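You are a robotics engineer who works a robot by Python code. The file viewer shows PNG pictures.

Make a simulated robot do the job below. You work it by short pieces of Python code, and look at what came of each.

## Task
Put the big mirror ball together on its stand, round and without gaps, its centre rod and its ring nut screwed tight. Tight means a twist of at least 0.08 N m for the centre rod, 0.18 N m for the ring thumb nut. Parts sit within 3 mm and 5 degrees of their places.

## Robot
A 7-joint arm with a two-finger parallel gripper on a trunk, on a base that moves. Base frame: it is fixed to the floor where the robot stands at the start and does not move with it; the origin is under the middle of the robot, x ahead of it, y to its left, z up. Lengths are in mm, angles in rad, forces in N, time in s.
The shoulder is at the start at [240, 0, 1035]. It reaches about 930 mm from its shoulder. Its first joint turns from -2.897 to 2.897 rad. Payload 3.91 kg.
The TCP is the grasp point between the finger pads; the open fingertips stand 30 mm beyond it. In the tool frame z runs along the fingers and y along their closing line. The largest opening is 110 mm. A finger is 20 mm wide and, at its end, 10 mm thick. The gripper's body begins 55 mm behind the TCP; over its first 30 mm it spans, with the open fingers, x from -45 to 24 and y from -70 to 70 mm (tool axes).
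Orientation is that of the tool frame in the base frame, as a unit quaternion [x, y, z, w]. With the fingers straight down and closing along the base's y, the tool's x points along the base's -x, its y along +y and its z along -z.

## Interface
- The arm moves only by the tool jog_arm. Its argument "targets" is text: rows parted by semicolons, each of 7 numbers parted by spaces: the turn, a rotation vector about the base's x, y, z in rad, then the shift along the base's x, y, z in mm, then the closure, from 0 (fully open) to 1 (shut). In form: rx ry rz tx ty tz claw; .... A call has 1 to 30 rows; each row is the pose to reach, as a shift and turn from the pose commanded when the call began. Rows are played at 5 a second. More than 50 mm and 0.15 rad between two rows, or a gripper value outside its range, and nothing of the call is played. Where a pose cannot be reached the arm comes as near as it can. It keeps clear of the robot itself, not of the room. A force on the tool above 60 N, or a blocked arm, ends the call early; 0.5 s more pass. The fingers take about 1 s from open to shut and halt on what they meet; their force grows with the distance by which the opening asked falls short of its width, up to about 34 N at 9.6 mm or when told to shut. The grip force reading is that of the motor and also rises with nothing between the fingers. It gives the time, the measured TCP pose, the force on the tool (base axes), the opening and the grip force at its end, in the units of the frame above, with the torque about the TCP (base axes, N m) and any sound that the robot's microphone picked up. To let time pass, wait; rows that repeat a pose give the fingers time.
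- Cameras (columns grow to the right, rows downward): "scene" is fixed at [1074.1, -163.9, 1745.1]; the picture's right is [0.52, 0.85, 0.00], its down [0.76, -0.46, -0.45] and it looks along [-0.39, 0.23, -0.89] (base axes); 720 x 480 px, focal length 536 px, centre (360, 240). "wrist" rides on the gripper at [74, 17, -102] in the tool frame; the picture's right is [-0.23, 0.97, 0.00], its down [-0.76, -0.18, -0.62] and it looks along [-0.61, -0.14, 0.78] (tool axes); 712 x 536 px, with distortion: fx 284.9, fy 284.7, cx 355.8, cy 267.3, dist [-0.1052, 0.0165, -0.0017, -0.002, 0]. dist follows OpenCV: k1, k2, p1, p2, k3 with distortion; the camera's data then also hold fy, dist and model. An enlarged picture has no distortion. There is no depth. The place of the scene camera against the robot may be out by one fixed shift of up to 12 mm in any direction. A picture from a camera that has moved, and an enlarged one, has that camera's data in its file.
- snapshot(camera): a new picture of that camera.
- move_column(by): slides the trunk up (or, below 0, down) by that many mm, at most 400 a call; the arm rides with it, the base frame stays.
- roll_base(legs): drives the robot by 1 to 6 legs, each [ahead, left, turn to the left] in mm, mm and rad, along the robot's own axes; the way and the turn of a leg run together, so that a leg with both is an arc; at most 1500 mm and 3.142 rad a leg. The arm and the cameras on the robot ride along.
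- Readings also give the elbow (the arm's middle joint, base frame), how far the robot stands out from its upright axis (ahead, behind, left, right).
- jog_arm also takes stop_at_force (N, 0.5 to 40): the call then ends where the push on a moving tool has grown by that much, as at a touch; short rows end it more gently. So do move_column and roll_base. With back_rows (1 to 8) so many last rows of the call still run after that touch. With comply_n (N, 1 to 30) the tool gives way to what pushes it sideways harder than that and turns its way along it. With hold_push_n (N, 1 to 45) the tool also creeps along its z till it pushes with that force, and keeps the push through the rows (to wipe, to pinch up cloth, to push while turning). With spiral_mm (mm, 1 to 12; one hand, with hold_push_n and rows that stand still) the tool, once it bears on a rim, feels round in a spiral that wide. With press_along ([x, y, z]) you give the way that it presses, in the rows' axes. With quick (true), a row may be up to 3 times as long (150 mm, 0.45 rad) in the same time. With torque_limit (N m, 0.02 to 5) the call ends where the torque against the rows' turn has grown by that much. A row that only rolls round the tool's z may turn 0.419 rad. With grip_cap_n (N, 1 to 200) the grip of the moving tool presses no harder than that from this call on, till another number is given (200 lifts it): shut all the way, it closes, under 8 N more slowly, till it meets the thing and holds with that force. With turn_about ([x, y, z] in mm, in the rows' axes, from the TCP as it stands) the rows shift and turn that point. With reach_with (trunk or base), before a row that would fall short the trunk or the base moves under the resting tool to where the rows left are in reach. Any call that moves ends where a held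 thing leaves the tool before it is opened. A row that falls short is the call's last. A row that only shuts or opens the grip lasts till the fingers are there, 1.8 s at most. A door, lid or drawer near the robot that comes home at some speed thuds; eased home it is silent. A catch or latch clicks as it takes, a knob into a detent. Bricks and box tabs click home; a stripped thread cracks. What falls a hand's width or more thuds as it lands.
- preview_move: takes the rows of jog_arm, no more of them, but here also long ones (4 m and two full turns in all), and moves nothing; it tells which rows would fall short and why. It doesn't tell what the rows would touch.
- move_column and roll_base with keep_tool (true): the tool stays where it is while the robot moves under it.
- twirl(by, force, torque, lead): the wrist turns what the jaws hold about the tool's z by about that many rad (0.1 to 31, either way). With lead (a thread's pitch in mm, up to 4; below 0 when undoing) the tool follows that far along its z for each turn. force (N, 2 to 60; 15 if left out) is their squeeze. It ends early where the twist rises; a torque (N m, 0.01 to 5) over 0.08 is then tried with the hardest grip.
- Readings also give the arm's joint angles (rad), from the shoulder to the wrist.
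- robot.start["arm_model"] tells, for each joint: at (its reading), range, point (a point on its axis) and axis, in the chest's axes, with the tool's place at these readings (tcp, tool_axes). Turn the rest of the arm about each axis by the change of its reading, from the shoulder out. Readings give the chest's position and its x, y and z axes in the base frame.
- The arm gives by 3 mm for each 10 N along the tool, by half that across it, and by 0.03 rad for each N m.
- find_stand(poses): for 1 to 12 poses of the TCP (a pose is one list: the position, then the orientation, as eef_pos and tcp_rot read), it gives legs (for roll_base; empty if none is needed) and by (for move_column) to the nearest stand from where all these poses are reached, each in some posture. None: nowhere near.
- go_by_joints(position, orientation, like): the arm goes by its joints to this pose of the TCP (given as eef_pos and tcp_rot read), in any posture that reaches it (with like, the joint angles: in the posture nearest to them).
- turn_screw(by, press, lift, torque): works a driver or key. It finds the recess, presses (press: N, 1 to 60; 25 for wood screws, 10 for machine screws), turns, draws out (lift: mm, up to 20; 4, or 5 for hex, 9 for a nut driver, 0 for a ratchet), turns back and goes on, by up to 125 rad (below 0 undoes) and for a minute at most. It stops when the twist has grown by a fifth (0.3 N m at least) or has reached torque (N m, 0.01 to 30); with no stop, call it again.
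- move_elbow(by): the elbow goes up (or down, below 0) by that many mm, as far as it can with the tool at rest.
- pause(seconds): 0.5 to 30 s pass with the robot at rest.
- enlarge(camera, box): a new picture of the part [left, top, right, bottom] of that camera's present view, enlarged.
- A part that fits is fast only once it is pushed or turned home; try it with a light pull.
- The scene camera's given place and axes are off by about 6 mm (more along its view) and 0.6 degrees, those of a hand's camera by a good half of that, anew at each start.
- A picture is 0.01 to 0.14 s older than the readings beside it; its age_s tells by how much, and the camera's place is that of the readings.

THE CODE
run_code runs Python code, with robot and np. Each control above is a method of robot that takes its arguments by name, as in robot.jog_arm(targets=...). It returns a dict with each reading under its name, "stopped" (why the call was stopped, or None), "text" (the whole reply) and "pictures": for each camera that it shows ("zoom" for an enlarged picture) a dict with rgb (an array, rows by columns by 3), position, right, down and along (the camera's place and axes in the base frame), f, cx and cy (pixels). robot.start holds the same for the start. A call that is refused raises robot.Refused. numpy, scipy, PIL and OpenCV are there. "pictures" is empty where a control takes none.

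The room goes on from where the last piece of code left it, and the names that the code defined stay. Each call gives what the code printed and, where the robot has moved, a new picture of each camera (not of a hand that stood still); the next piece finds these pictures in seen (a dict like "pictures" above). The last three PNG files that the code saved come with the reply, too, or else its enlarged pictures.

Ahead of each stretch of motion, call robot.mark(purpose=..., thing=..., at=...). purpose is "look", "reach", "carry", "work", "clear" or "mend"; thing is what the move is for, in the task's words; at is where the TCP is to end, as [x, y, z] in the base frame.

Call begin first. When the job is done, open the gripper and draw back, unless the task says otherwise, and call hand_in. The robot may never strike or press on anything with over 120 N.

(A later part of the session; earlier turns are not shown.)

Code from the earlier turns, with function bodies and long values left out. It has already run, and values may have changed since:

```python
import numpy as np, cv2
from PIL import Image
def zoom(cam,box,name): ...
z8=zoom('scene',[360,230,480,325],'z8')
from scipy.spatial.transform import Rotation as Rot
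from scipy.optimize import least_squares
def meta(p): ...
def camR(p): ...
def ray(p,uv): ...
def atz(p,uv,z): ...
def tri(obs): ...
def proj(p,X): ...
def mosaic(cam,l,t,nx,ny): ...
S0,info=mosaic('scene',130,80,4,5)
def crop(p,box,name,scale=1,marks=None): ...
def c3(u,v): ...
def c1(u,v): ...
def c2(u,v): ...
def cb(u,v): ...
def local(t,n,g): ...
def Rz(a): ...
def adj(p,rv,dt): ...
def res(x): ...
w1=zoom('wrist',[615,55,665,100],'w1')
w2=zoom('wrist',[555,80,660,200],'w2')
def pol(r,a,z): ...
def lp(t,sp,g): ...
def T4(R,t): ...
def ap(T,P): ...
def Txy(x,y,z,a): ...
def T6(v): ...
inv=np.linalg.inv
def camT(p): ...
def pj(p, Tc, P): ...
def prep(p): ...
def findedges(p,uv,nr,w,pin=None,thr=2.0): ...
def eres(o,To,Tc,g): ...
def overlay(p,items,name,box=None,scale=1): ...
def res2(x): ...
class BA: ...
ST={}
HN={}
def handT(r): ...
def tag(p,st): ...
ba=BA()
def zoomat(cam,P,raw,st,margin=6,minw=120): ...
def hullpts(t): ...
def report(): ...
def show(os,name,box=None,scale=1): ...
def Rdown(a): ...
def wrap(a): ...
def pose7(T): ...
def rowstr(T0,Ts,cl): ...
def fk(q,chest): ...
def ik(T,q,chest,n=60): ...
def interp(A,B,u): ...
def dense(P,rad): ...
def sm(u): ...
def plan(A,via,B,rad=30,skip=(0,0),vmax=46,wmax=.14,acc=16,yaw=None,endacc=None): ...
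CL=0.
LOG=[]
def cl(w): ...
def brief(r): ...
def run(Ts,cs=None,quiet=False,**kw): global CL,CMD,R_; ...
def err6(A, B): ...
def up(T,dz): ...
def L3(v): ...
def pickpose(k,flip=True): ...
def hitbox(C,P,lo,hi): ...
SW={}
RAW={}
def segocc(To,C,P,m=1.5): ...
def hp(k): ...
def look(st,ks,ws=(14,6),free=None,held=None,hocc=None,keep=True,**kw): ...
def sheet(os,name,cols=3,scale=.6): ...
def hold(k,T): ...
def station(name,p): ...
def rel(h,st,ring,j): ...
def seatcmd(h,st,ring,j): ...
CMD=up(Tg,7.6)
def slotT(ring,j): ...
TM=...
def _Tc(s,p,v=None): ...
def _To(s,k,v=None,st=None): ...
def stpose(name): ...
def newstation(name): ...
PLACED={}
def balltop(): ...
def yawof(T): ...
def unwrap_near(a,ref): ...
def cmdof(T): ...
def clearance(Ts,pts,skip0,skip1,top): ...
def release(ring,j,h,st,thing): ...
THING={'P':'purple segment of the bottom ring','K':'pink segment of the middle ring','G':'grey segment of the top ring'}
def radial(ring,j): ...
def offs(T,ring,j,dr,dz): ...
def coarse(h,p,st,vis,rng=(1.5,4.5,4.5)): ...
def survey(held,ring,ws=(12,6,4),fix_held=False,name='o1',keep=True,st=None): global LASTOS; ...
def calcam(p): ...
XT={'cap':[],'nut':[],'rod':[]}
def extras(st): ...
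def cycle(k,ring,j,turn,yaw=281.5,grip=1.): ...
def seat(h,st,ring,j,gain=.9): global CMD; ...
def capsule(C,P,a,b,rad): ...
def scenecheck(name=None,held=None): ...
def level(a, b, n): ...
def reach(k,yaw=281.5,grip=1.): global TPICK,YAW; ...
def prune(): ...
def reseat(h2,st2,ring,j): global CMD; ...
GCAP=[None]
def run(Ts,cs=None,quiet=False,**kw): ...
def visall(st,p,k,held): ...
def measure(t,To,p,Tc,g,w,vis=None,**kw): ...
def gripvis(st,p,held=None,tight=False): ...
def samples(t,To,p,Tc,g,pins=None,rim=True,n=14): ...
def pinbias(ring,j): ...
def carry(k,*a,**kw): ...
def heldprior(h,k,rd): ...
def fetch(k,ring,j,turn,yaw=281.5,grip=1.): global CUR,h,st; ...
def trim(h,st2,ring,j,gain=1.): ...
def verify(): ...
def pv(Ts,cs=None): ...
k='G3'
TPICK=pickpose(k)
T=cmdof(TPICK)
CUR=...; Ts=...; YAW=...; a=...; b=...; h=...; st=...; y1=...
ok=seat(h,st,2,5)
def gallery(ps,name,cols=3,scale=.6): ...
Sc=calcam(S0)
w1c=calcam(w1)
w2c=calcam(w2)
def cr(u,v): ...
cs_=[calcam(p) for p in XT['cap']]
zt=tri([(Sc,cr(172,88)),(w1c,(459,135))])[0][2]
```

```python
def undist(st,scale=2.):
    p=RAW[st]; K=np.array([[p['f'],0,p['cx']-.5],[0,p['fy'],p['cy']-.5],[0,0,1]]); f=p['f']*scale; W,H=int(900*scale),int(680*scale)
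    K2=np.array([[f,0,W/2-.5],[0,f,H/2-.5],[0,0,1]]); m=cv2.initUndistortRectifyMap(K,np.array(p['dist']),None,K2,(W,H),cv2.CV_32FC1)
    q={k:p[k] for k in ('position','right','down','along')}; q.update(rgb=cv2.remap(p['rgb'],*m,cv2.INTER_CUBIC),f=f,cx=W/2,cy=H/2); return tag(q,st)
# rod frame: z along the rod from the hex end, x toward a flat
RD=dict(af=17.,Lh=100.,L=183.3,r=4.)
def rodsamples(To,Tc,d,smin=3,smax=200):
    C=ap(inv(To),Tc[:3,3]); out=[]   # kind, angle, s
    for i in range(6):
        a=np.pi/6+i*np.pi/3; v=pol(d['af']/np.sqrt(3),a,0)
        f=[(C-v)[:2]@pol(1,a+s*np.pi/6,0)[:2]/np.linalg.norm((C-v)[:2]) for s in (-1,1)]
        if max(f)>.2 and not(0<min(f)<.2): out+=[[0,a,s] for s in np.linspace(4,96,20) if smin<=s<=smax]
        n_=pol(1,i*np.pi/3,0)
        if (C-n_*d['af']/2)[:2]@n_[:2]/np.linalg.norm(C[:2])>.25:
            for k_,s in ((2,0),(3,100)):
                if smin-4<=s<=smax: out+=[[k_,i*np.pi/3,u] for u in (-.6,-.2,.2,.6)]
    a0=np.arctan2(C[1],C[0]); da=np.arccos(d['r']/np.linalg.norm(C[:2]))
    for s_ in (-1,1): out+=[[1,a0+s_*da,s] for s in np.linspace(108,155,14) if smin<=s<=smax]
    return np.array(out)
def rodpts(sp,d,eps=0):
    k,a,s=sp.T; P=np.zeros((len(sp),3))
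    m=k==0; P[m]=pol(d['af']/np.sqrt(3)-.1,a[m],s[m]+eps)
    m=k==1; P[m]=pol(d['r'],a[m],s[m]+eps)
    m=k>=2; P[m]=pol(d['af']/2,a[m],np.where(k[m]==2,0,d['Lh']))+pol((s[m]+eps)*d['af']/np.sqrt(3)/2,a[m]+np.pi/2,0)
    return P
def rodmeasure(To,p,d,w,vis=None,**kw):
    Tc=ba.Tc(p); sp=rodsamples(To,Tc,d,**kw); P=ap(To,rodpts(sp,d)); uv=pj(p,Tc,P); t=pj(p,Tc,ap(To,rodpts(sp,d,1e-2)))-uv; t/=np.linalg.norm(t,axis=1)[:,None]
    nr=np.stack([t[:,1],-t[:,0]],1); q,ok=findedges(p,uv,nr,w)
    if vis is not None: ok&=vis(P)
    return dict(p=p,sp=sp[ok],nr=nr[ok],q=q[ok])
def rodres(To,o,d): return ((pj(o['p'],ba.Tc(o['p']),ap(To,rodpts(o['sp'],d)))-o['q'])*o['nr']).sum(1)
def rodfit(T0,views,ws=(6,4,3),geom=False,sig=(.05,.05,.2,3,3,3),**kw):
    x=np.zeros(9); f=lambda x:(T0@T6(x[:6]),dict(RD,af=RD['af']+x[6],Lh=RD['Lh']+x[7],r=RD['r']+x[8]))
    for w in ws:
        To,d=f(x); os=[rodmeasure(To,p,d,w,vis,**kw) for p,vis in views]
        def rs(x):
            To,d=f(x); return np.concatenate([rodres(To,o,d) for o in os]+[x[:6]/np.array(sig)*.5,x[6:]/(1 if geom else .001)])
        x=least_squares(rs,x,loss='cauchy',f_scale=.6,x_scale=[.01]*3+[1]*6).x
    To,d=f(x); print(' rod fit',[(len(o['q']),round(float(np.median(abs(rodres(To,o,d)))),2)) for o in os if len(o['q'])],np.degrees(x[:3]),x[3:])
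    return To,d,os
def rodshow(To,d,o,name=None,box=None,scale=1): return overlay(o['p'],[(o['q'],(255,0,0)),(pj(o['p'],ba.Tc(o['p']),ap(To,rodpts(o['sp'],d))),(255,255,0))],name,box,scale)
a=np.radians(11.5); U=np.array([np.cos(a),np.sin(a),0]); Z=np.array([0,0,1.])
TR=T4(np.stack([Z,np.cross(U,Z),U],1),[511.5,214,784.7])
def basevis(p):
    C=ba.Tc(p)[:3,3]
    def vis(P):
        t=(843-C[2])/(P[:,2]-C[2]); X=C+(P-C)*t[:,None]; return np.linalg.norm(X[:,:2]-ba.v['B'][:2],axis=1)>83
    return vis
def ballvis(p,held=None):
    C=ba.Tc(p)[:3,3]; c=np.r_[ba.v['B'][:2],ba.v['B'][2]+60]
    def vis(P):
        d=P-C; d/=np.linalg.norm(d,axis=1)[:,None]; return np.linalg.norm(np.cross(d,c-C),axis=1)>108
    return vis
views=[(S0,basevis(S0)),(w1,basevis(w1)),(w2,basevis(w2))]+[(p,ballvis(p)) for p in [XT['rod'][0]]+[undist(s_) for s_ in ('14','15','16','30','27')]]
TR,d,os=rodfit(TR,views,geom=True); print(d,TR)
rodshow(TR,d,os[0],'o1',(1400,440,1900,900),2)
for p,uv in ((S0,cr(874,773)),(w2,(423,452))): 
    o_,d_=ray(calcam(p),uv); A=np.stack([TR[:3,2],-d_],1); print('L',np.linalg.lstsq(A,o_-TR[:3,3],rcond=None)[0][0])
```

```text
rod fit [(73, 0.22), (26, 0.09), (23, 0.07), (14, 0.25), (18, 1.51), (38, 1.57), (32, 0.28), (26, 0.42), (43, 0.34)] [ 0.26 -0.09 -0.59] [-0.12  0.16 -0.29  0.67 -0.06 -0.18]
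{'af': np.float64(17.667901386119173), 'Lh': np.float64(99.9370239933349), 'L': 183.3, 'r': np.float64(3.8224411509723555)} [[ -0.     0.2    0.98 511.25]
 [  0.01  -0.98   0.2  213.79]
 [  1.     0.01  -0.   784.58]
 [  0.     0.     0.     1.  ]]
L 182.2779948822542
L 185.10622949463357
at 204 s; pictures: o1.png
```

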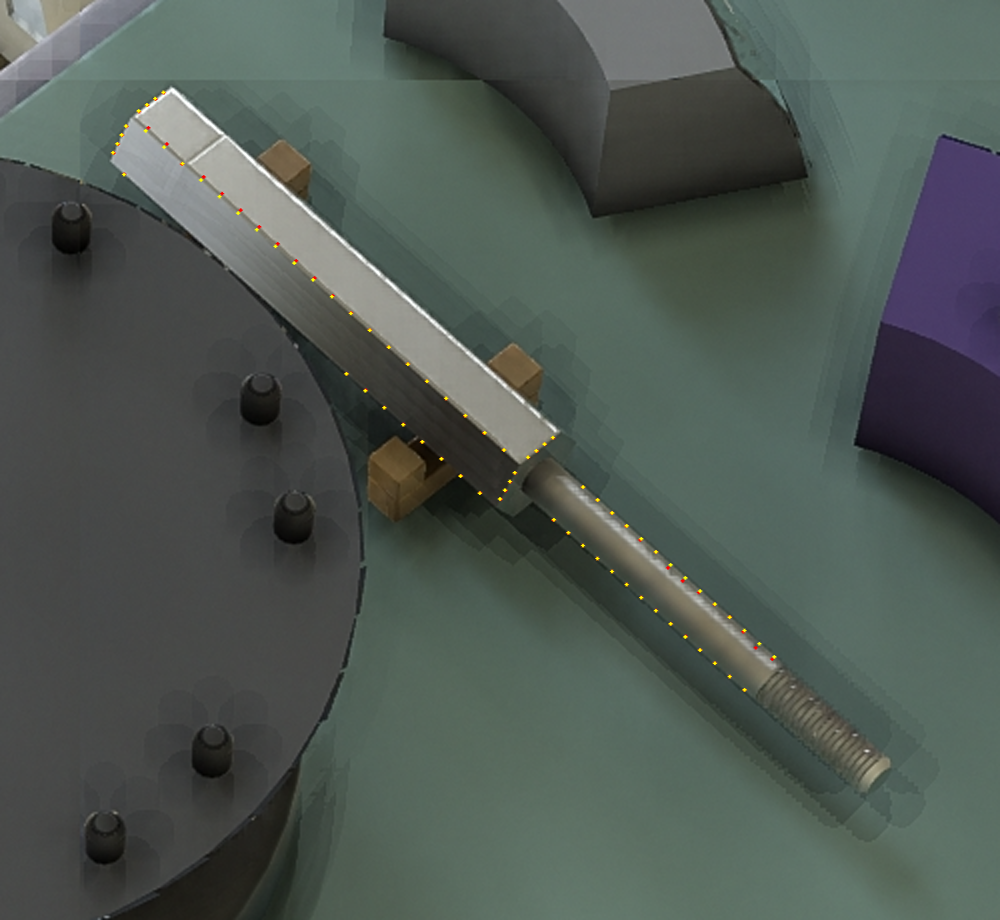

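```python
RD.update(af=17.5,r=3.9,L=183.)
U=TR[:3,2]*[1,1,0]; U/=np.linalg.norm(U); V=np.cross(Z,U)
def boxpts(lo,hi,step=8):
    ax=[np.linspace(a,b,max(2,int((b-a)/step)+1)) for a,b in zip(lo,hi)]; return np.stack(np.meshgrid(*ax),-1).reshape(-1,3)
def handpts(w):
    P=[boxpts([-26,-72,-85],[26,72,-55]),boxpts([-47,-22,-100],[0,22,-55]),boxpts([-35,-68,-125],[35,68,-85]),boxpts([-45,-45,-250],[45,45,-125],12)]
    P.append(ap(TM,boxpts([-24,-24,-28],[24,24,2])))
    for s in (-1,1):
        for (x,t,z0,z1) in ((10,10,10,30),(12,20,-55,10)):
            ys=sorted([s*w/2,s*(w/2+t)]); P.append(boxpts([-x,ys[0],z0],[x,ys[1],z1],5))
    return np.vstack(P)
CAPC=np.array([779.9,148.8,827.9]); BC=np.r_[ba.v['B'][:2],ba.v['B'][2]+60]
def clear(P):
    db=np.maximum(np.linalg.norm(P-BC,axis=1)-101,P[:,2]-963.5).min()
    dc=min(np.maximum(np.linalg.norm(P-(CAPC-[0,0,112]),axis=1)-101,np.linalg.norm((P-CAPC)[:,:2],axis=1)-81).min(),np.maximum(np.linalg.norm((P-CAPC)[:,:2],axis=1)-15,P[:,2]-828).min())
    return np.array([db,dc,P[:,2].min()-768.1])
def tiltpose(th,s=138.,zc=21.5):
    x=np.cos(th)*U-np.sin(th)*Z; z=-np.sin(th)*U-np.cos(th)*Z
    return T4(np.stack([x,np.cross(z,x),z],1),ap(TR,[0,0,s])-z*zc)
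def armsim(Ts,q=None,chest=None):
    q=np.array(R_['joint angles']) if q is None else q; chest=np.array(R_['chest position']) if chest is None else chest; out=[]
    for T in Ts:
        q,e,ps=ik(T,q,chest); seg=np.vstack([ps[1]+(ps[3]-ps[1])*u for u in np.linspace(0,1,8)]+[ps[3]+(ps[5]-ps[3])*u for u in np.linspace(0,1,10)])
        out.append((q,e,ps[3],clear(seg)[0]))
    return out
for thd in (35,42):
    TG=tiltpose(np.radians(thd)); print(thd,TG[:3,3],'clear',clear(ap(TG,handpts(34))))
    PRE=TG.copy(); PRE[:3,3]+=-TG[:3,2]*25+Z*15
    a=CMD[:3,3].copy(); a[2]=1022; b=PRE[:3,3]+U*30+Z*90
    Ts=plan(CMD,[a,level(a,b,110),b],PRE,rad=[(22,50),(60,60),(60,50)],skip=(46,20),yaw=np.radians(281.5)-YAW,endacc=9)
    print(len(Ts),np.min([clear(ap(T,handpts(58))) for T in Ts[3:]],0))
    for o in armsim(Ts+[TG])[-7::2]: print(o)
    pv(Ts+[TG])
```

```text
35 [658.43 244.42 801.96] clear [17.08 30.51  3.55]
21 [16.55 41.48 39.03]
(array([-1.07,  1.86,  1.86,  1.29,  1.02,  1.88, -0.08]), np.float64(2.0712726719189944e-06), array([ 436.79,  289.57, 1138.63]), np.float64(167.8169800214048))
(array([-1.05,  1.83,  1.94,  1.29,  1.01,  1.86, -0.28]), np.float64(1.2852754084787565e-06), array([ 443.44,  289.26, 1124.27]), np.float64(147.38996518669015))
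(array([-1.05,  1.8 ,  1.97,  1.31,  1.02,  1.83, -0.36]), np.float64(5.970839574307745e-07), array([ 442.79,  292.75, 1112.24]), np.float64(131.78199051730007))
(array([-1.08,  1.75,  2.01,  1.37,  1.06,  1.76, -0.38]), np.float64(6.547587628485988e-09), array([ 435.75,  300.9 , 1095.12]), np.float64(110.62004337445231))
 preview: every row is in reach
42 [660.44 244.84 800.32] clear [26.21 18.31  3.24]
22 [17.72 36.69 36.82]
(array([-0.99,  1.83,  1.92,  1.17,  1.  ,  1.98, -0.07]), np.float64(2.732546500776194e-06), array([ 460.22,  276.35, 1125.26]), np.float64(156.23646843811292))
(array([-0.97,  1.79,  1.99,  1.15,  0.98,  1.97, -0.24]), np.float64(1.3884526498342758e-06), array([ 467.4 ,  274.8 , 1108.77]), np.float64(136.2324798455018))
(array([-0.97,  1.76,  2.02,  1.18,  0.99,  1.94, -0.31]), np.float64(6.032548449508429e-07), array([ 466.68,  277.97, 1096.49]), np.float64(122.833043102164))
(array([-1.01,  1.72,  2.05,  1.25,  1.02,  1.87, -0.34]), np.float64(1.0311259724872291e-08), array([ 457.15,  287.8 , 1081.72]), np.float64(105.41082401962862))
 preview: every row is in reach
at 204 s; pictures: scene, wrist
```

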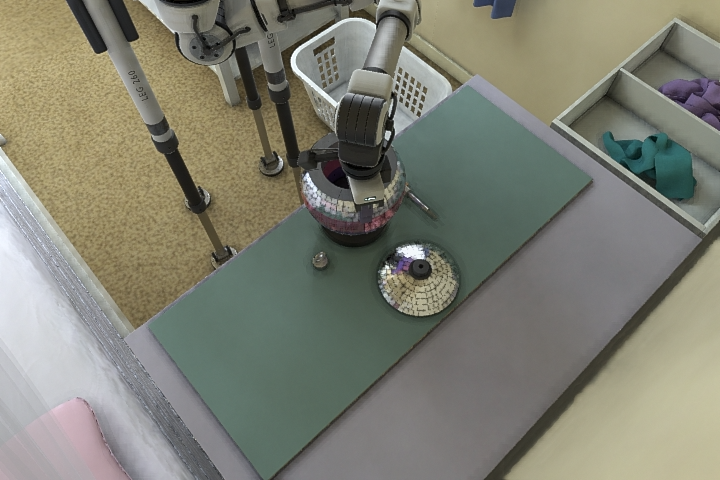

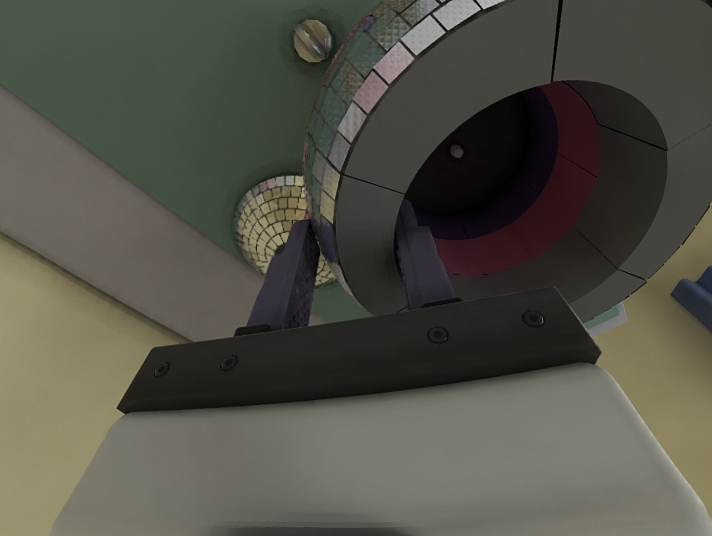

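```python
TH=np.radians(38); TG=tiltpose(TH); HR=inv(TG)@TR
PS=np.array([655.,345.,768.1])
def rodpose(end,ang): return T4(Rot.from_rotvec(-V*ang).as_matrix()@TR[:3,:3],end)
def upright(HR,T0,hover=14,n=15):
    R0=T0@HR; g0=ap(R0,[0,0,138]); Rf=rodpose(PS+Z*hover,np.pi/2); g1=ap(Rf,[0,0,138]); out=[]
    for u in np.linspace(0,1,n+1)[1:]:
        e=sm(u); R=interp(R0,Rf,e)[:3,:3]; lat=sm(min(1,u/.55))
        g=g0+U*((g1-g0)@U)*e+V*((g1-g0)@V)*lat
        g[2]=(R0[2,3]*(1-e)+Rf[2,3]*e+10*np.sin(np.pi*e))+138*R[2,2]
        out.append(T4(R,g-R[:,2]*138)@inv(HR))
    return out
L1=up(TG,24); Tu=upright(HR,L1)
rp_=np.vstack([pol(10.2,np.linspace(0,6.28,8),s) for s in range(0,101,10)])
print('hand',np.min([clear(ap(T,handpts(8))) for T in Tu],0),'rod',np.min([clear(ap(T@HR,rp_)) for T in [L1]+Tu],0))
PRE=TG.copy(); PRE[:3,3]+=-TG[:3,2]*22+Z*12
a=CMD[:3,3].copy(); a[2]=1022; b=PRE[:3,3]+U*25+Z*90
Ts=plan(CMD,[a,level(a,b,110),b],PRE,rad=[(22,50),(60,60),(60,50)],skip=(46,20),yaw=np.radians(281.5)-YAW,endacc=9)
TV=T4(Rdown(np.radians(281.5)),PS+Z*146)
sim=armsim(Ts+[TG,L1]+Tu+plan(Tu[-1],[],TV))
for o in sim[len(Ts)::3]: print(o[0],round(o[1],4),o[2],round(o[3]))
print('approach clear',np.min([clear(ap(T,handpts(58))) for T in Ts[3:]],0))
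if pv(Ts+[TG,L1]+Tu) :
    release(*CUR,h,st,THING['G']); h=None
    robot.mark(purpose='reach',thing='centre rod',at=L3(TG[:3,3]))
    GCAP[0]=200
    r=run(Ts,list(np.interp(np.arange(len(Ts)),[5,len(Ts)-5],[CL,cl(34)]))); YAW=np.radians(281.5); print(err6(handT(r),PRE))
```

```text
hand [13.9  52.66 36.38] rod [ 40.07 104.78  13.98]
[-1.05  1.74  2.03  1.32  1.04  1.8  -0.36] 0.0 [ 445.23  295.28 1090.17] 109
[-1.16  1.84  1.95  1.44  1.05  1.73 -0.36] 0.0 [ 409.81  309.   1129.19] 144
[-1.39  1.95  1.82  1.62  1.13  1.5  -0.33] 0.0 [ 332.78  327.36 1170.38] 189
[-1.66  1.99  1.68  1.82  1.25  1.2  -0.32] 0.0 [ 243.63  333.79 1186.9 ] 217
[-1.87  1.95  1.61  2.04  1.48  0.85 -0.44] 0.0 [ 174.56  331.72 1176.45] 204
[-1.98  1.86  1.64  2.17  1.87  0.6  -0.67] 0.0 [ 134.39  332.6  1144.23] 182
[-1.95  1.88  1.67  2.15  1.83  0.6  -0.65] 0.0 [ 143.97  332.75 1153.03] 180
[-1.76  2.01  1.7   1.94  1.36  0.91 -0.38] 0.0 [ 213.22  329.95 1193.28] 200
[-1.54  2.02  1.78  1.69  1.16  1.25 -0.26] 0.0 [ 284.2   327.57 1194.22] 220
approach clear [13.6  37.84 32.73]
 preview: every row is in reach
t 210.1 pos [672.3, 247.5, 827.5] F [0.3, 0.4, -0.6] M [0.0, -0.01, 0.0] w 33.7 g 0.1 elb [457.3, 284.2, 1111.3] q [-1.01  1.8   2.06  1.26  0.97  1.82 -0.31] | stop: None 
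[-0.27  0.14 -3.12 -0.11  0.03 -0.06]
at 210 s; pictures: scene, wrist
```

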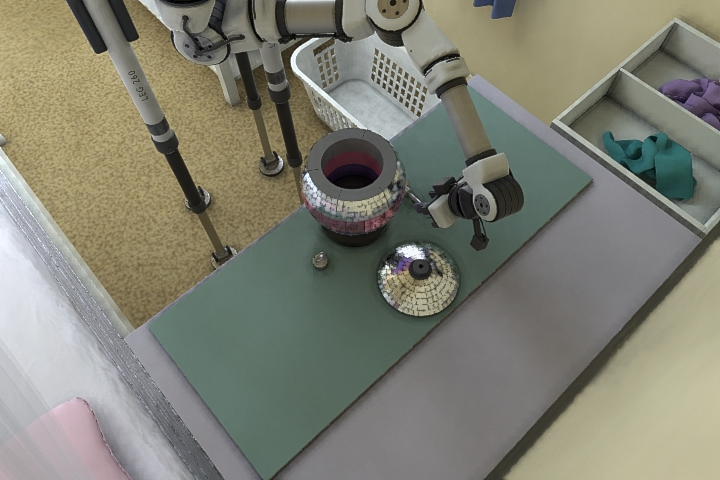

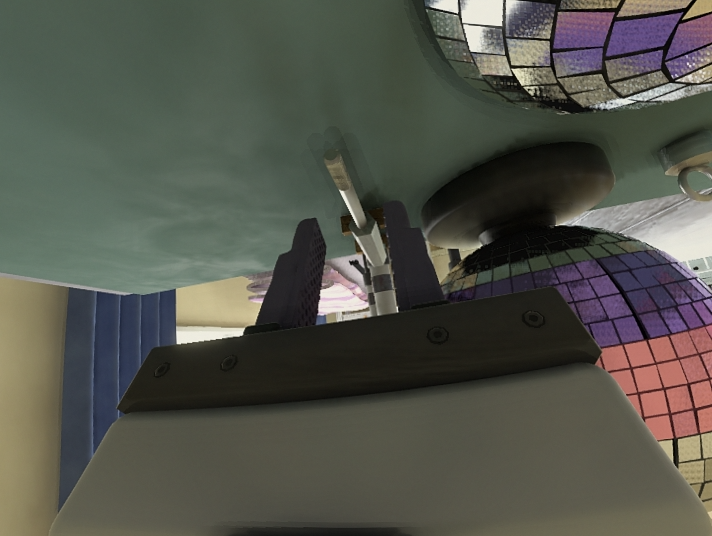

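```python
newstation('r1')
pr=tag(robot.enlarge(camera='wrist',box=[285,135,430,275])['pictures']['zoom'],'r1')
To,d,os=rodfit(TR,[(pr,gripvis('r1',pr))],ws=(25,12,6,4),sig=(.003,.003,.01,3,3,3))
print('rod seen - rod known',To[:3,3]-TR[:3,3],' in tool axes',ST['r1'][:3,:3].T@(To[:3,3]-TR[:3,3])); print('station vs cmd',err6(ST['r1'],CMD))
rodshow(To,d,os[0],'o1',scale=1.5)
Tc=TM@T6(ba.v['M']); w=SW['r1']/2+.5
overlay(pr,[(pj(pr,Tc,np.array([[10,-w,30],[-10,-w,30],[10,w,30],[-10,w,30.]])),(0,255,255))],'o2',scale=1.5)
z=zoom('wrist',[380,0,712,240],'z1')
def scenering(name):
    p=tag(robot.enlarge(camera='scene',box=[290,115,420,215])['pictures']['zoom'],'scene'); ks=[k for (r_,j),k in PLACED.items() if r_==2]; C=ba.Tc(p)[:3,3]
    def mk(k):
        def vis(P):
            ok=np.ones(len(P),bool)
            for o in ks:
                if o!=k: ok&=~segocc(ba.To(o),C,P,m=2.)
            return ok
        return vis
    ba.obs=[o for o in ba.obs if o['k'] not in ks]
    for w in (5,3):
        os=[ba.see(p,k,w,vis=mk(k),n=24) for k in ks]; ba.solve(free=ks,it=3,obs=os)
    ba.obs+=os; print([(o['k'],round(float(np.median(abs(ba.r(o)))),2),ba.v[o['k']][3:].round(1).tolist(),round(float(np.degrees(ba.v[o['k']][2])),1)) for o in os])
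    if name: show(os,name,scale=1.5)
scenering(None)
```

```text
rod fit [(81, 0.11)] [-0.04  0.    0.57] [ 0.39 -0.66 -1.85  0.   -0.   -0.  ]
rod seen - rod known [-1.94  0.27  0.38]  in tool axes [-1.69 -0.66  0.84]
station vs cmd [-0.34  0.47 -2.08 -0.08  0.08 -0.06]
[('rG6', 0.1, [-0.3, -0.1, 0.0], 0.2), ('rG5', 0.07, [0.1, 0.1, -0.0], -0.2), ('rG2', 0.32, [-0.5, 0.1, -0.1], 0.1), ('rG1', 0.11, [-0.2, 0.1, -0.0], -0.2), ('rG4', 0.1, [-0.4, 0.1, 0.0], -0.3), ('rG3', 0.14, [-0.4, 0.0, 0.0], -0.1)]
at 210 s; pictures: o1.png, o2.png, z1.png
```

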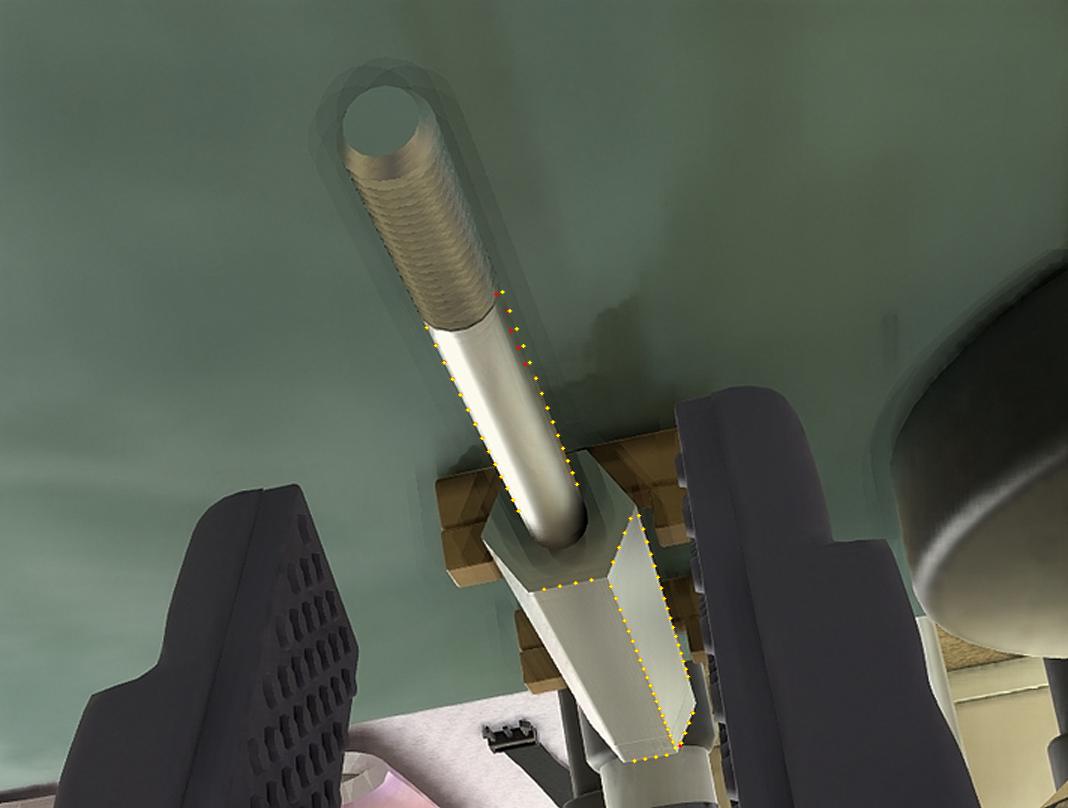

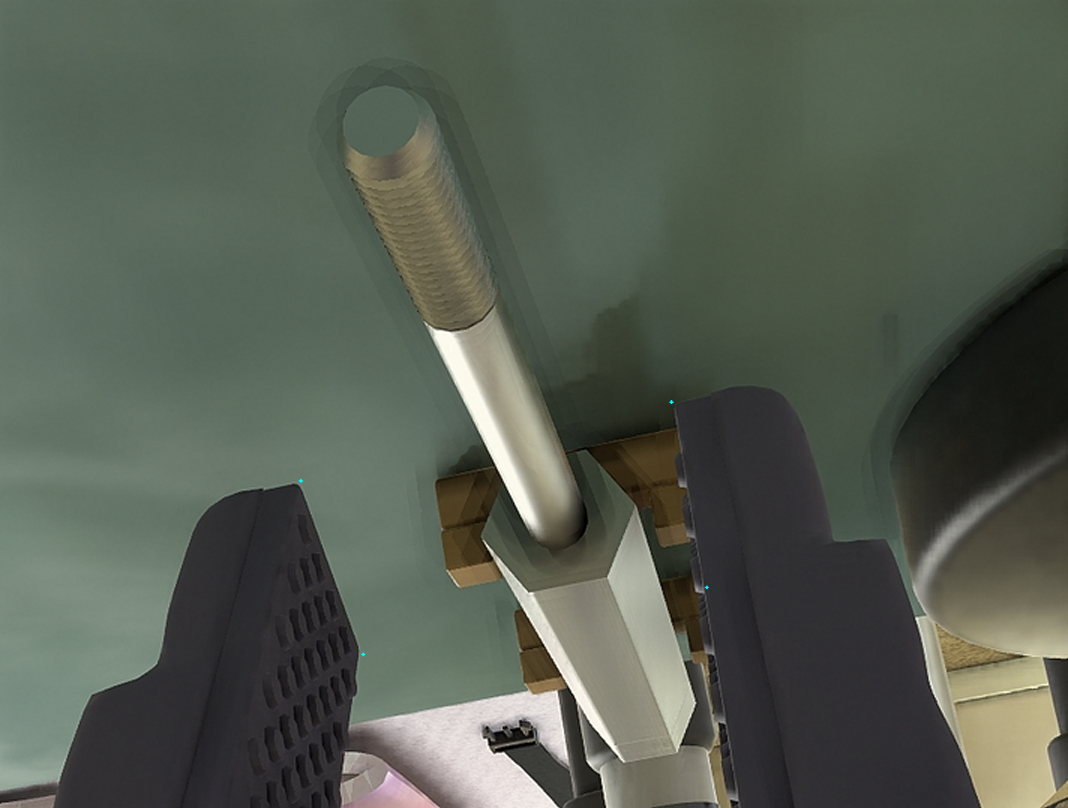

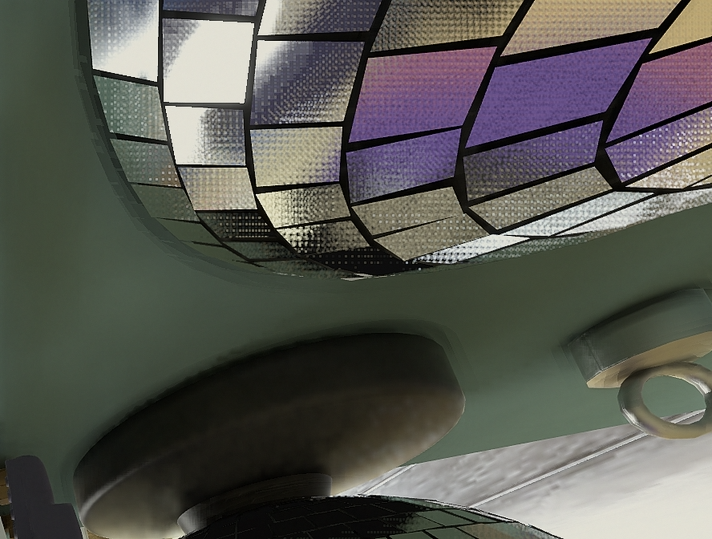

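```python
Tg=TG.copy(); Tg[:3,3]+=(To[:3,3]-TR[:3,3])*[0,1,1]-.8*err6(ST['r1'],CMD)[:3]
A=CMD.copy(); Ts=[interp(A,Tg,u) for u in (.25,.55,.8,.95,1)]
r=run(Ts,stop_at_force=6); print(err6(handT(r),TG))
if not r['stopped']:
    r=run([Tg],1.); print(err6(handT(r),TG))
    if 4<r['gripper_width']<9.5:
        robot.mark(purpose='carry',thing='centre rod',at=L3(Tu[-1][:3,3]))
        r=run([up(Tg,z) for z in (4,12,20,24)])
        newstation('r2'); pr=tag(robot.enlarge(camera='wrist',box=[290,150,430,300])['pictures']['zoom'],'r2'); Image.fromarray(pr['rgb']).save('o1.png')
        z=zoom('scene',[380,160,500,250],'z1')
```

```text
t 211.9 pos [659.4, 242.6, 800.5] F [-0.8, 0.5, -0.5] M [0.02, 0.0, 0.0] w 33.7 g 0.0 elb [449.1, 289.1, 1098.8] q [-1.03  1.77  2.08  1.32  1.    1.77 -0.34] | stop: None 
[ 0.09 -2.   -0.79 -0.14 -0.02 -0.18]
t 212.8 pos [659.3, 242.8, 800.5] F [-0.5, 0.1, 0.6] M [-0.01, -0.01, -0.04] w 7.1 g 34.2 elb [449.1, 289.1, 1098.8] q [-1.03  1.77  2.08  1.32  1.    1.77 -0.34] | stop: None 
[-0.01 -1.8  -0.79 -0.14 -0.02 -0.18]
t 214.0 pos [659.8, 243.4, 825.8] F [-0.6, -0.2, -1.1] M [0.03, -0.1, 0.0] w 6.7 g 33.8 elb [443.4, 291.3, 1111.5] q [-1.04  1.81  2.06  1.34  0.97  1.8  -0.34] | stop: None
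at 214 s; pictures: scene, wrist, o1.png, z1.png
```

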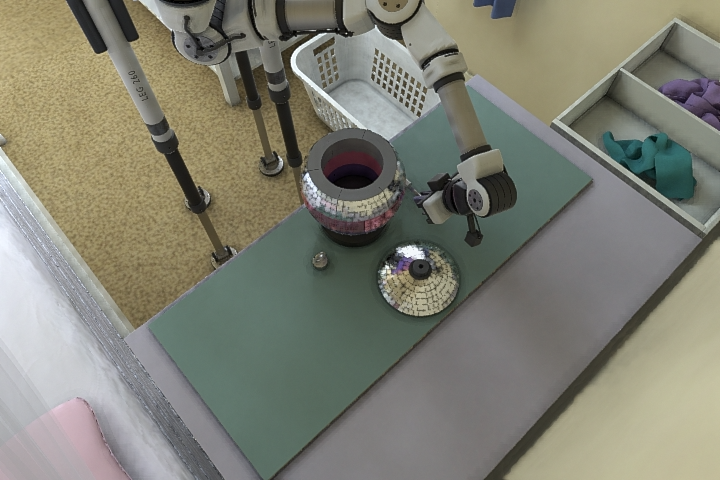

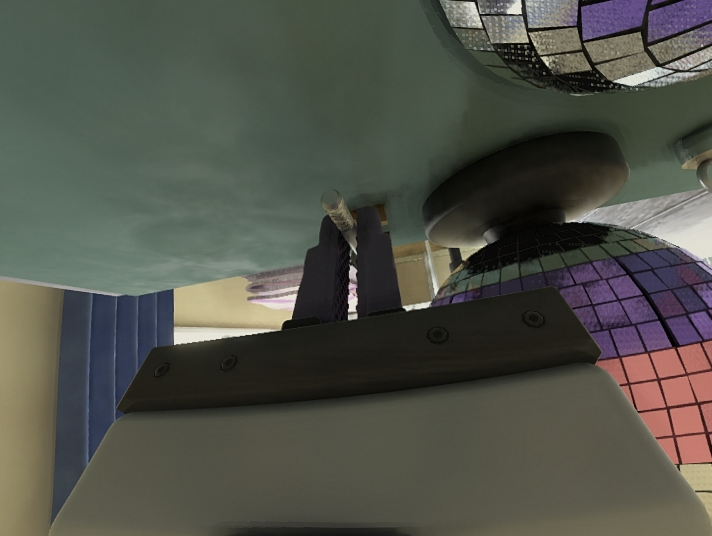

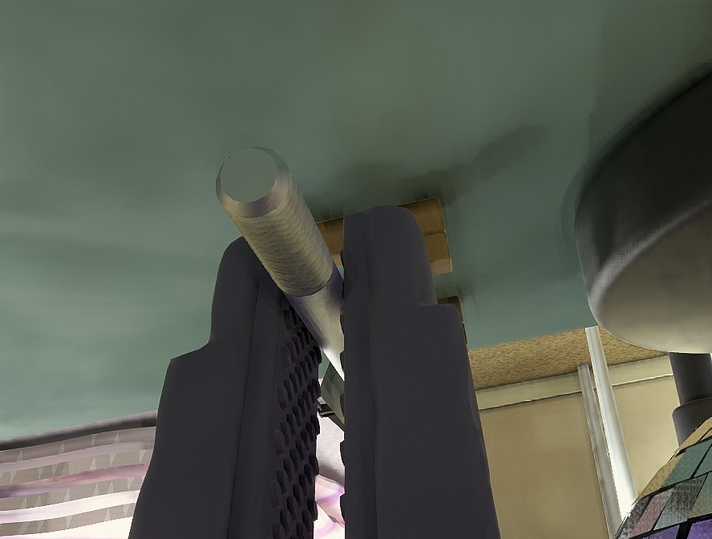

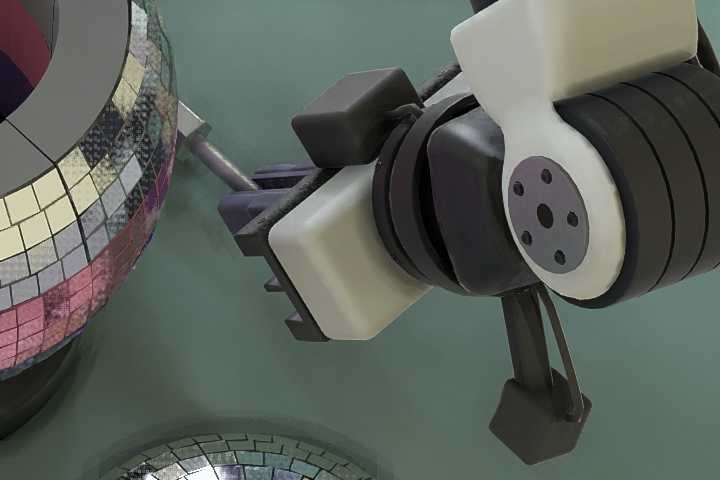

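```python
Tc=TM@T6(ba.v['M']); print('tip expected',pj(pr,Tc,ap(HR,[[0,0,183],[0,0,157]])))
def toolcam(p):
    q=dict(p); q['position']=Tc[:3,3]; q['right'],q['down'],q['along']=Tc[:3,:3].T; return q
o_,d_=ray(toolcam(pr),(249,173)); tip=o_+d_*(0-o_[1])/d_[1]; print('tip on the mid plane',tip,'nominal',ap(HR,[0,0,183]))
e_=np.linalg.norm(pj(pr,Tc,ap(HR,[[0,0,183]]))[0]-[249,173]); print(e_)
if e_<25:
    Tu=upright(HR,CMD,hover=14,n=16)
    print('hand',np.min([clear(ap(T,handpts(8))) for T in Tu],0),'rod',np.min([clear(ap(T@HR,rp_)) for T in Tu],0), max(np.linalg.norm(err6(a_,b_)[3:]) for a_,b_ in zip(Tu[1:],Tu)))
    if pv(Tu):
        r=run(Tu); newstation('r3')
```

```text
tip expected [[247.01 165.88]
 [302.54 260.81]]
tip on the mid plane [34.77  0.   -6.26] nominal [35.51 -0.   -6.15]
7.391824410180129
hand [13.9  51.81 37.71] rod [ 42.52 110.83  13.98] 7.00927734375
 preview: every row is in reach
t 217.4 pos [639.4, 342.2, 931.3] F [-0.2, -0.5, -1.2] M [0.02, -0.03, -0.01] w 6.7 g 33.6 elb [121.8, 341.2, 1061.0] q [-2.    1.62  1.56  2.19  1.98  0.74 -0.59] | stop: None
at 217 s; pictures: scene, wrist
```

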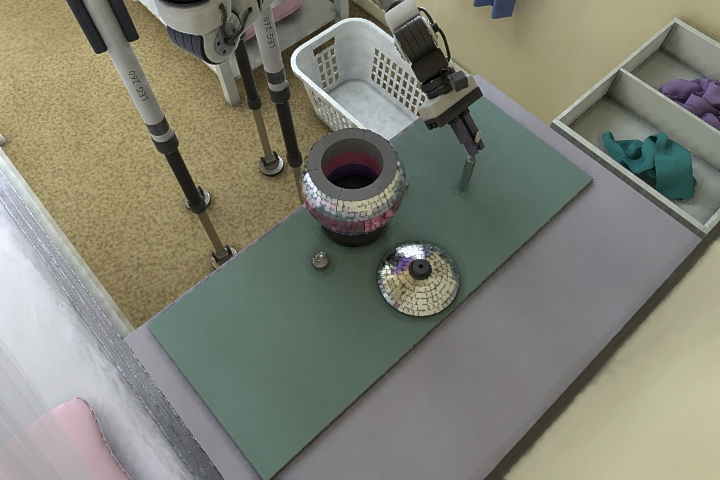

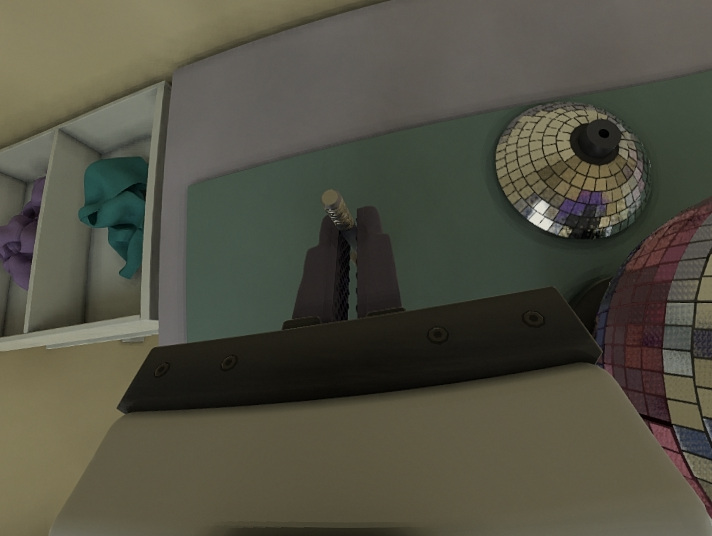

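```python
ps=tag(robot.enlarge(camera='scene',box=[420,125,520,205])['pictures']['zoom'],'scene')
pr=tag(robot.enlarge(camera='wrist',box=[290,150,430,300])['pictures']['zoom'],'r3')
Tn=ST['r3']@HR
def handvis(p,Th,w):
    Ti=inv(Th); C=ap(Ti,ba.Tc(p)[:3,3])
    def vis(P):
        Q=ap(Ti,P); h_=hitbox(C,Q,[-47,-74,-95],[27,74,-53])
        for s in (-1,1):
            for (x,y1,z0,z1) in ((11,12,-5,31),(14,22,-56,10)):
                ys=sorted([s*(w/2+.6),s*(w/2+y1)]); h_|=hitbox(C,Q,[-x,ys[0],z0],[x,ys[1],z1])
        return ~h_
    return vis
To,d,os=rodfit(Tn,[(ps,handvis(ps,ST['r3'],7))],ws=(14,8,4,3),sig=(.03,.03,.3,2,2,2))
print('axis',To[:3,2],'end',To[:3,3],'tip',ap(To,[0,0,183]),'nominal end',Tn[:3,3],'tip',ap(Tn,[0,0,183]))
rodshow(To,d,os[0],'o1',scale=1.6); Image.fromarray(pr['rgb']).save('o2.png')
XT['cap'].append(tag(robot.enlarge(camera='wrist',box=[485,90,660,250])['pictures']['zoom'],'r3')); Image.fromarray(XT['cap'][-1]['rgb']).save('o3.png')
```

```text
rod fit [(110, 0.13)] [0.09 0.21 0.78] [ 2.21 -0.94 -2.79 -0.   -0.   -0.  ]
axis [0. 0. 1.] end [653.24 346.52 778.  ] tip [653.25 346.62 961.  ] nominal end [655.6  346.02 780.78] tip [656.32 345.95 963.78]
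at 217 s; pictures: o1.png, o2.png, o3.png
```

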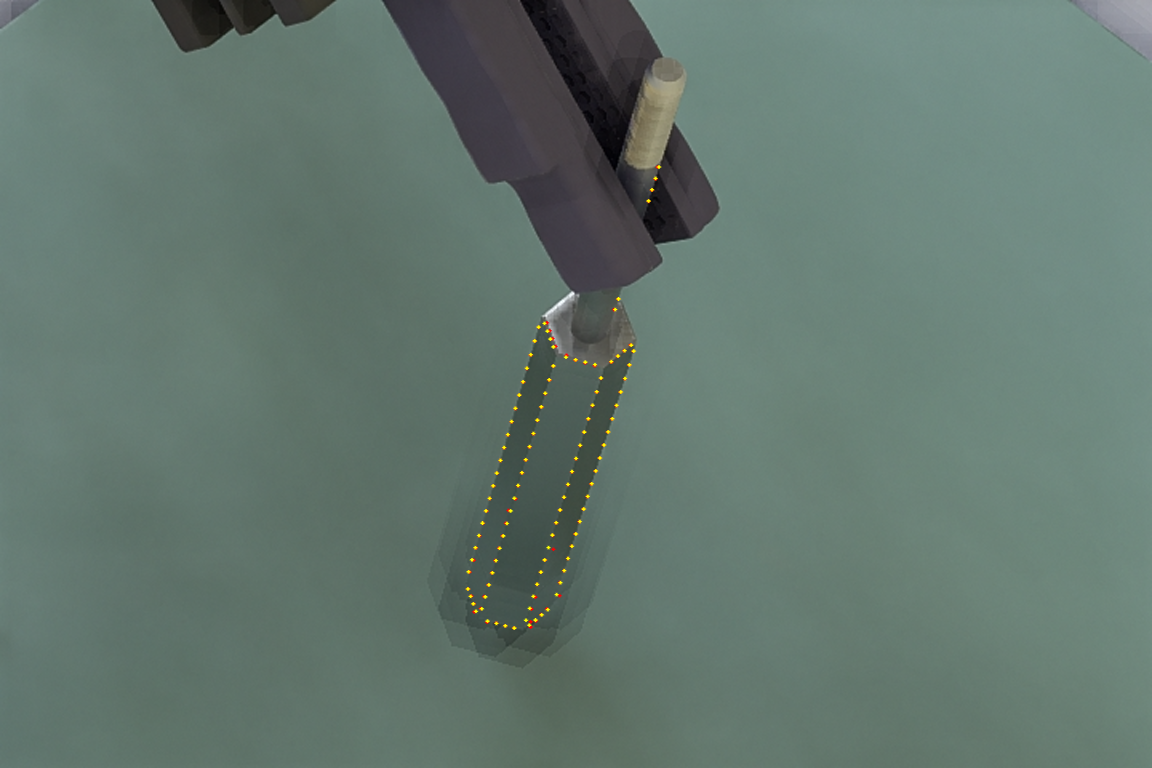

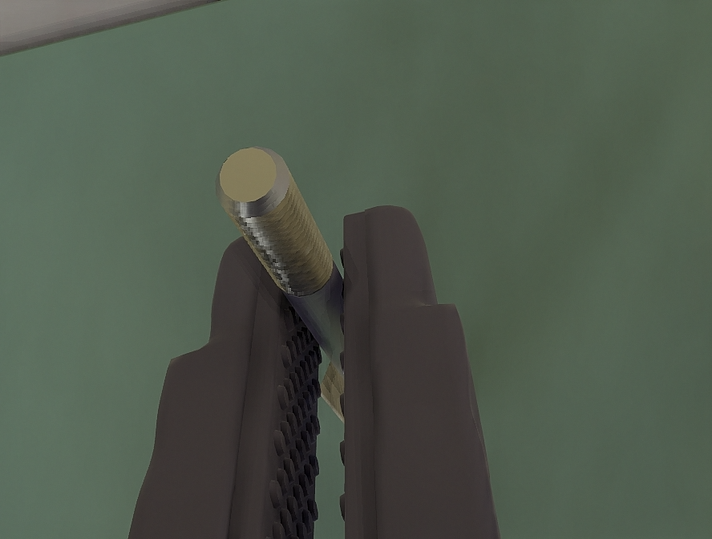

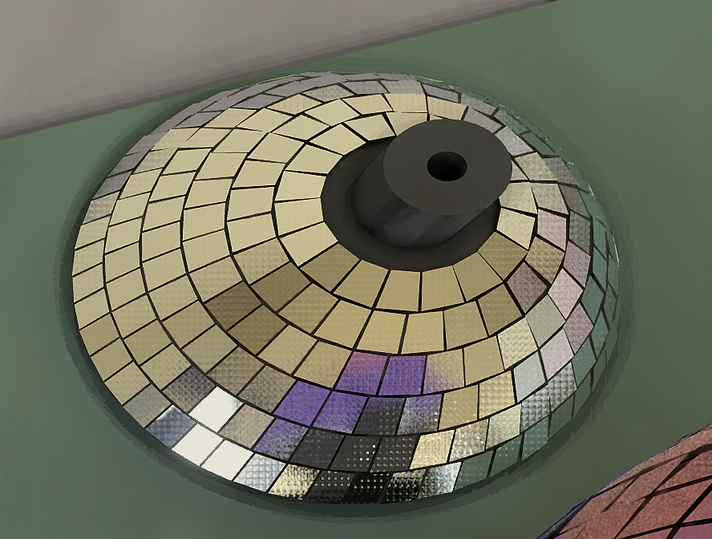

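```python
A=CMD.copy(); hgt=To[2,3]-768.1+1
r=run([up(A,-z) for z in (3,6,hgt-2,hgt-.5,hgt+1,hgt+2.5,hgt+4)],stop_at_force=4)
if r['stopped']: CMD=A.copy(); CMD[2,3]=A[2,3]+(r['eef_pos'][2]-ST['r3'][2,3])
print('went down',ST['r3'][2,3]-r['eef_pos'][2])
if r['stopped'] or r['wrist_force'][2]>1:
    robot.mark(purpose='clear',thing='centre rod',at=L3(CMD[:3,3]))
    r=run([CMD.copy()],cl(30))
    ps=tag(robot.enlarge(camera='scene',box=[420,125,520,205])['pictures']['zoom'],'scene')
    T0=To.copy(); T0[2,3]=768.1; T0[:2,3]=(To[:2,3]+Tn[:2,3])/2
    TS,d,os=rodfit(T0,[(ps,handvis(ps,handT(r),30))],ws=(14,8,4,3),sig=(.01,.01,.3,3,3,.02))
    print('axis',TS[:3,2]*100,'end',TS[:3,3]); rodshow(TS,d,os[0],'o1',scale=1.3)
```

```text
t 219.4 pos [638.4, 342.1, 920.9] F [0.2, -0.4, 1.0] M [-0.01, 0.01, -0.01] w 6.7 g 33.3 elb [121.1, 341.8, 1052.8] q [-2.    1.6   1.58  2.19  2.02  0.74 -0.6 ] | stop: stopped in row 7: the force on the tool changed by as much as was asked; the commanded pose now lies on the row's line, as far along as the tool got 
went down 11.152529611696309
t 220.1 pos [638.4, 342.0, 920.9] F [0.1, -0.2, 0.2] M [0.02, -0.03, -0.01] w 29.8 g 0.0 elb [116.9, 337.5, 1052.5] q [-2.    1.6   1.58  2.19  2.02  0.74 -0.6 ] | stop: None 
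 rod fit [(118, 0.18)] [0.2  0.14 0.18] [ 1.54  0.58 -0.   -0.   -0.   -0.  ]
axis [ -0.31   0.33 100.  ] end [653.03 345.39 768.1 ]
at 220 s; pictures: scene, wrist, o1.png
```

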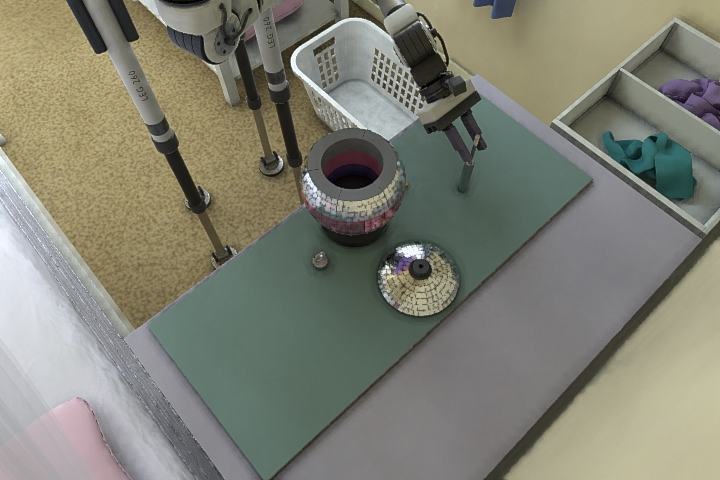

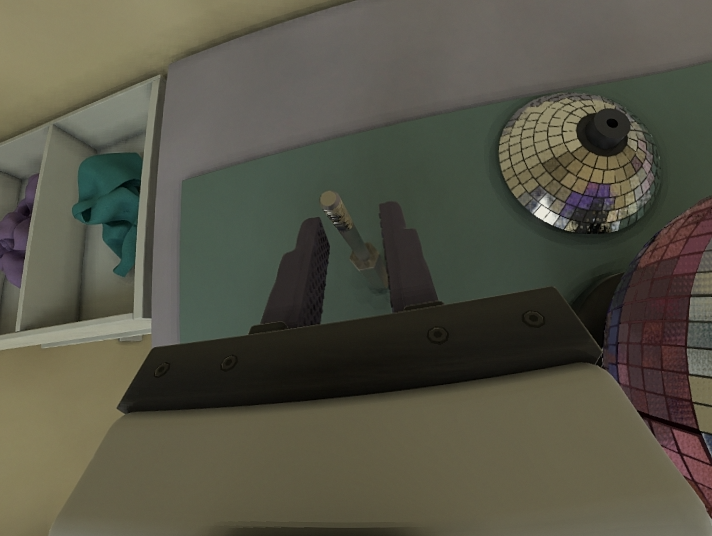

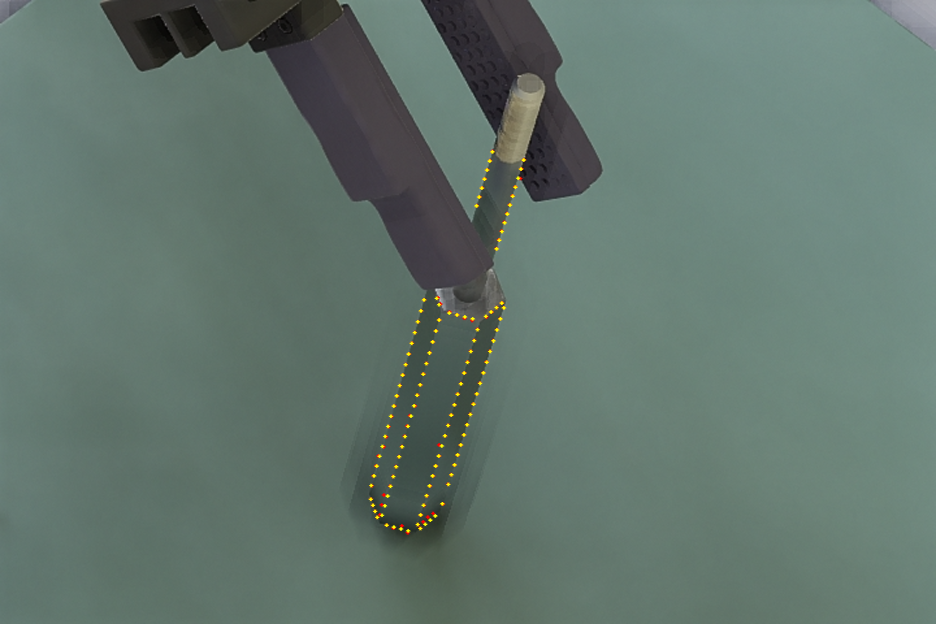

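```python
SG=150.
TS=T4(Rz(np.arctan2(TS[1,0],TS[0,0])),[TS[0,3]-.2,TS[1,3]+.3,768.1])
TV=T4(Rdown(np.arctan2(-V[1],-V[0])),TS[:3,3]+Z*SG)
Ts=plan(CMD,[],cmdof(TV),acc=16,wmax=.12)
for T in Ts: print(ap(inv(T)@TS,[[0,0,183],[0,0,100]]).round(0).tolist(),end=' ')
robot.mark(purpose='reach',thing='centre rod',at=L3(TV[:3,3]))
if pv(Ts):
    r=run(Ts); newstation('r4')
    pr=tag(robot.enlarge(camera='wrist',box=[280,110,430,320])['pictures']['zoom'],'r4')
    ps=tag(robot.enlarge(camera='scene',box=[420,125,520,205])['pictures']['zoom'],'scene')
    To,d,os=rodfit(TS,[(pr,handvis(pr,ST['r4'],30))],ws=(14,8,4,3),sig=(.002,.002,.1,3,3,.5))
    D=inv(ST['r4'])@To; print('rod in the tool frame: end',D[:3,3],'at TCP',ap(D,[0,0,SG]),'axis',D[:3,2]*100); print(err6(ST['r4'],TV))
    rodshow(To,d,os[0],'o1',scale=1.5)
```

```text
[[31.0, -1.0, -8.0], [-33.0, -1.0, 45.0]] [[30.0, -1.0, -11.0], [-31.0, -1.0, 46.0]] [[28.0, -1.0, -15.0], [-27.0, -1.0, 47.0]] [[25.0, -1.0, -19.0], [-22.0, -1.0, 49.0]] [[21.0, -1.0, -23.0], [-18.0, -1.0, 50.0]] [[17.0, -1.0, -26.0], [-13.0, -1.0, 51.0]] [[12.0, -1.0, -29.0], [-8.0, -1.0, 52.0]] [[7.0, -0.0, -31.0], [-4.0, -0.0, 52.0]] [[4.0, -0.0, -31.0], [-2.0, -0.0, 51.0]] [[1.0, -0.0, -32.0], [-0.0, -0.0, 51.0]] [[0.0, -0.0, -32.0], [0.0, -0.0, 51.0]]  preview: every row is in reach
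t 222.6 pos [651.6, 345.5, 918.6] F [-0.3, 0.5, -0.2] M [-0.01, -0.02, 0.0] w 29.8 g 0.0 elb [288.4, 343.9, 1149.7] q [-1.52  1.87  1.66  1.63  1.27  1.47 -0.29] | stop: None 
 rod fit [(84, 0.17)] [-0.13 -0.34  0.02] [ 1.56 -0.11 -0.67  0.   -0.   -0.  ]
rod in the tool frame: end [ -1.48   0.4  150.61] at TCP [-0.27  0.88  0.61] axis [   0.81    0.32 -100.  ]
[-0.51  0.57 -0.06 -0.03 -0.13 -0.16]
at 223 s; pictures: scene, wrist, o1.png
```

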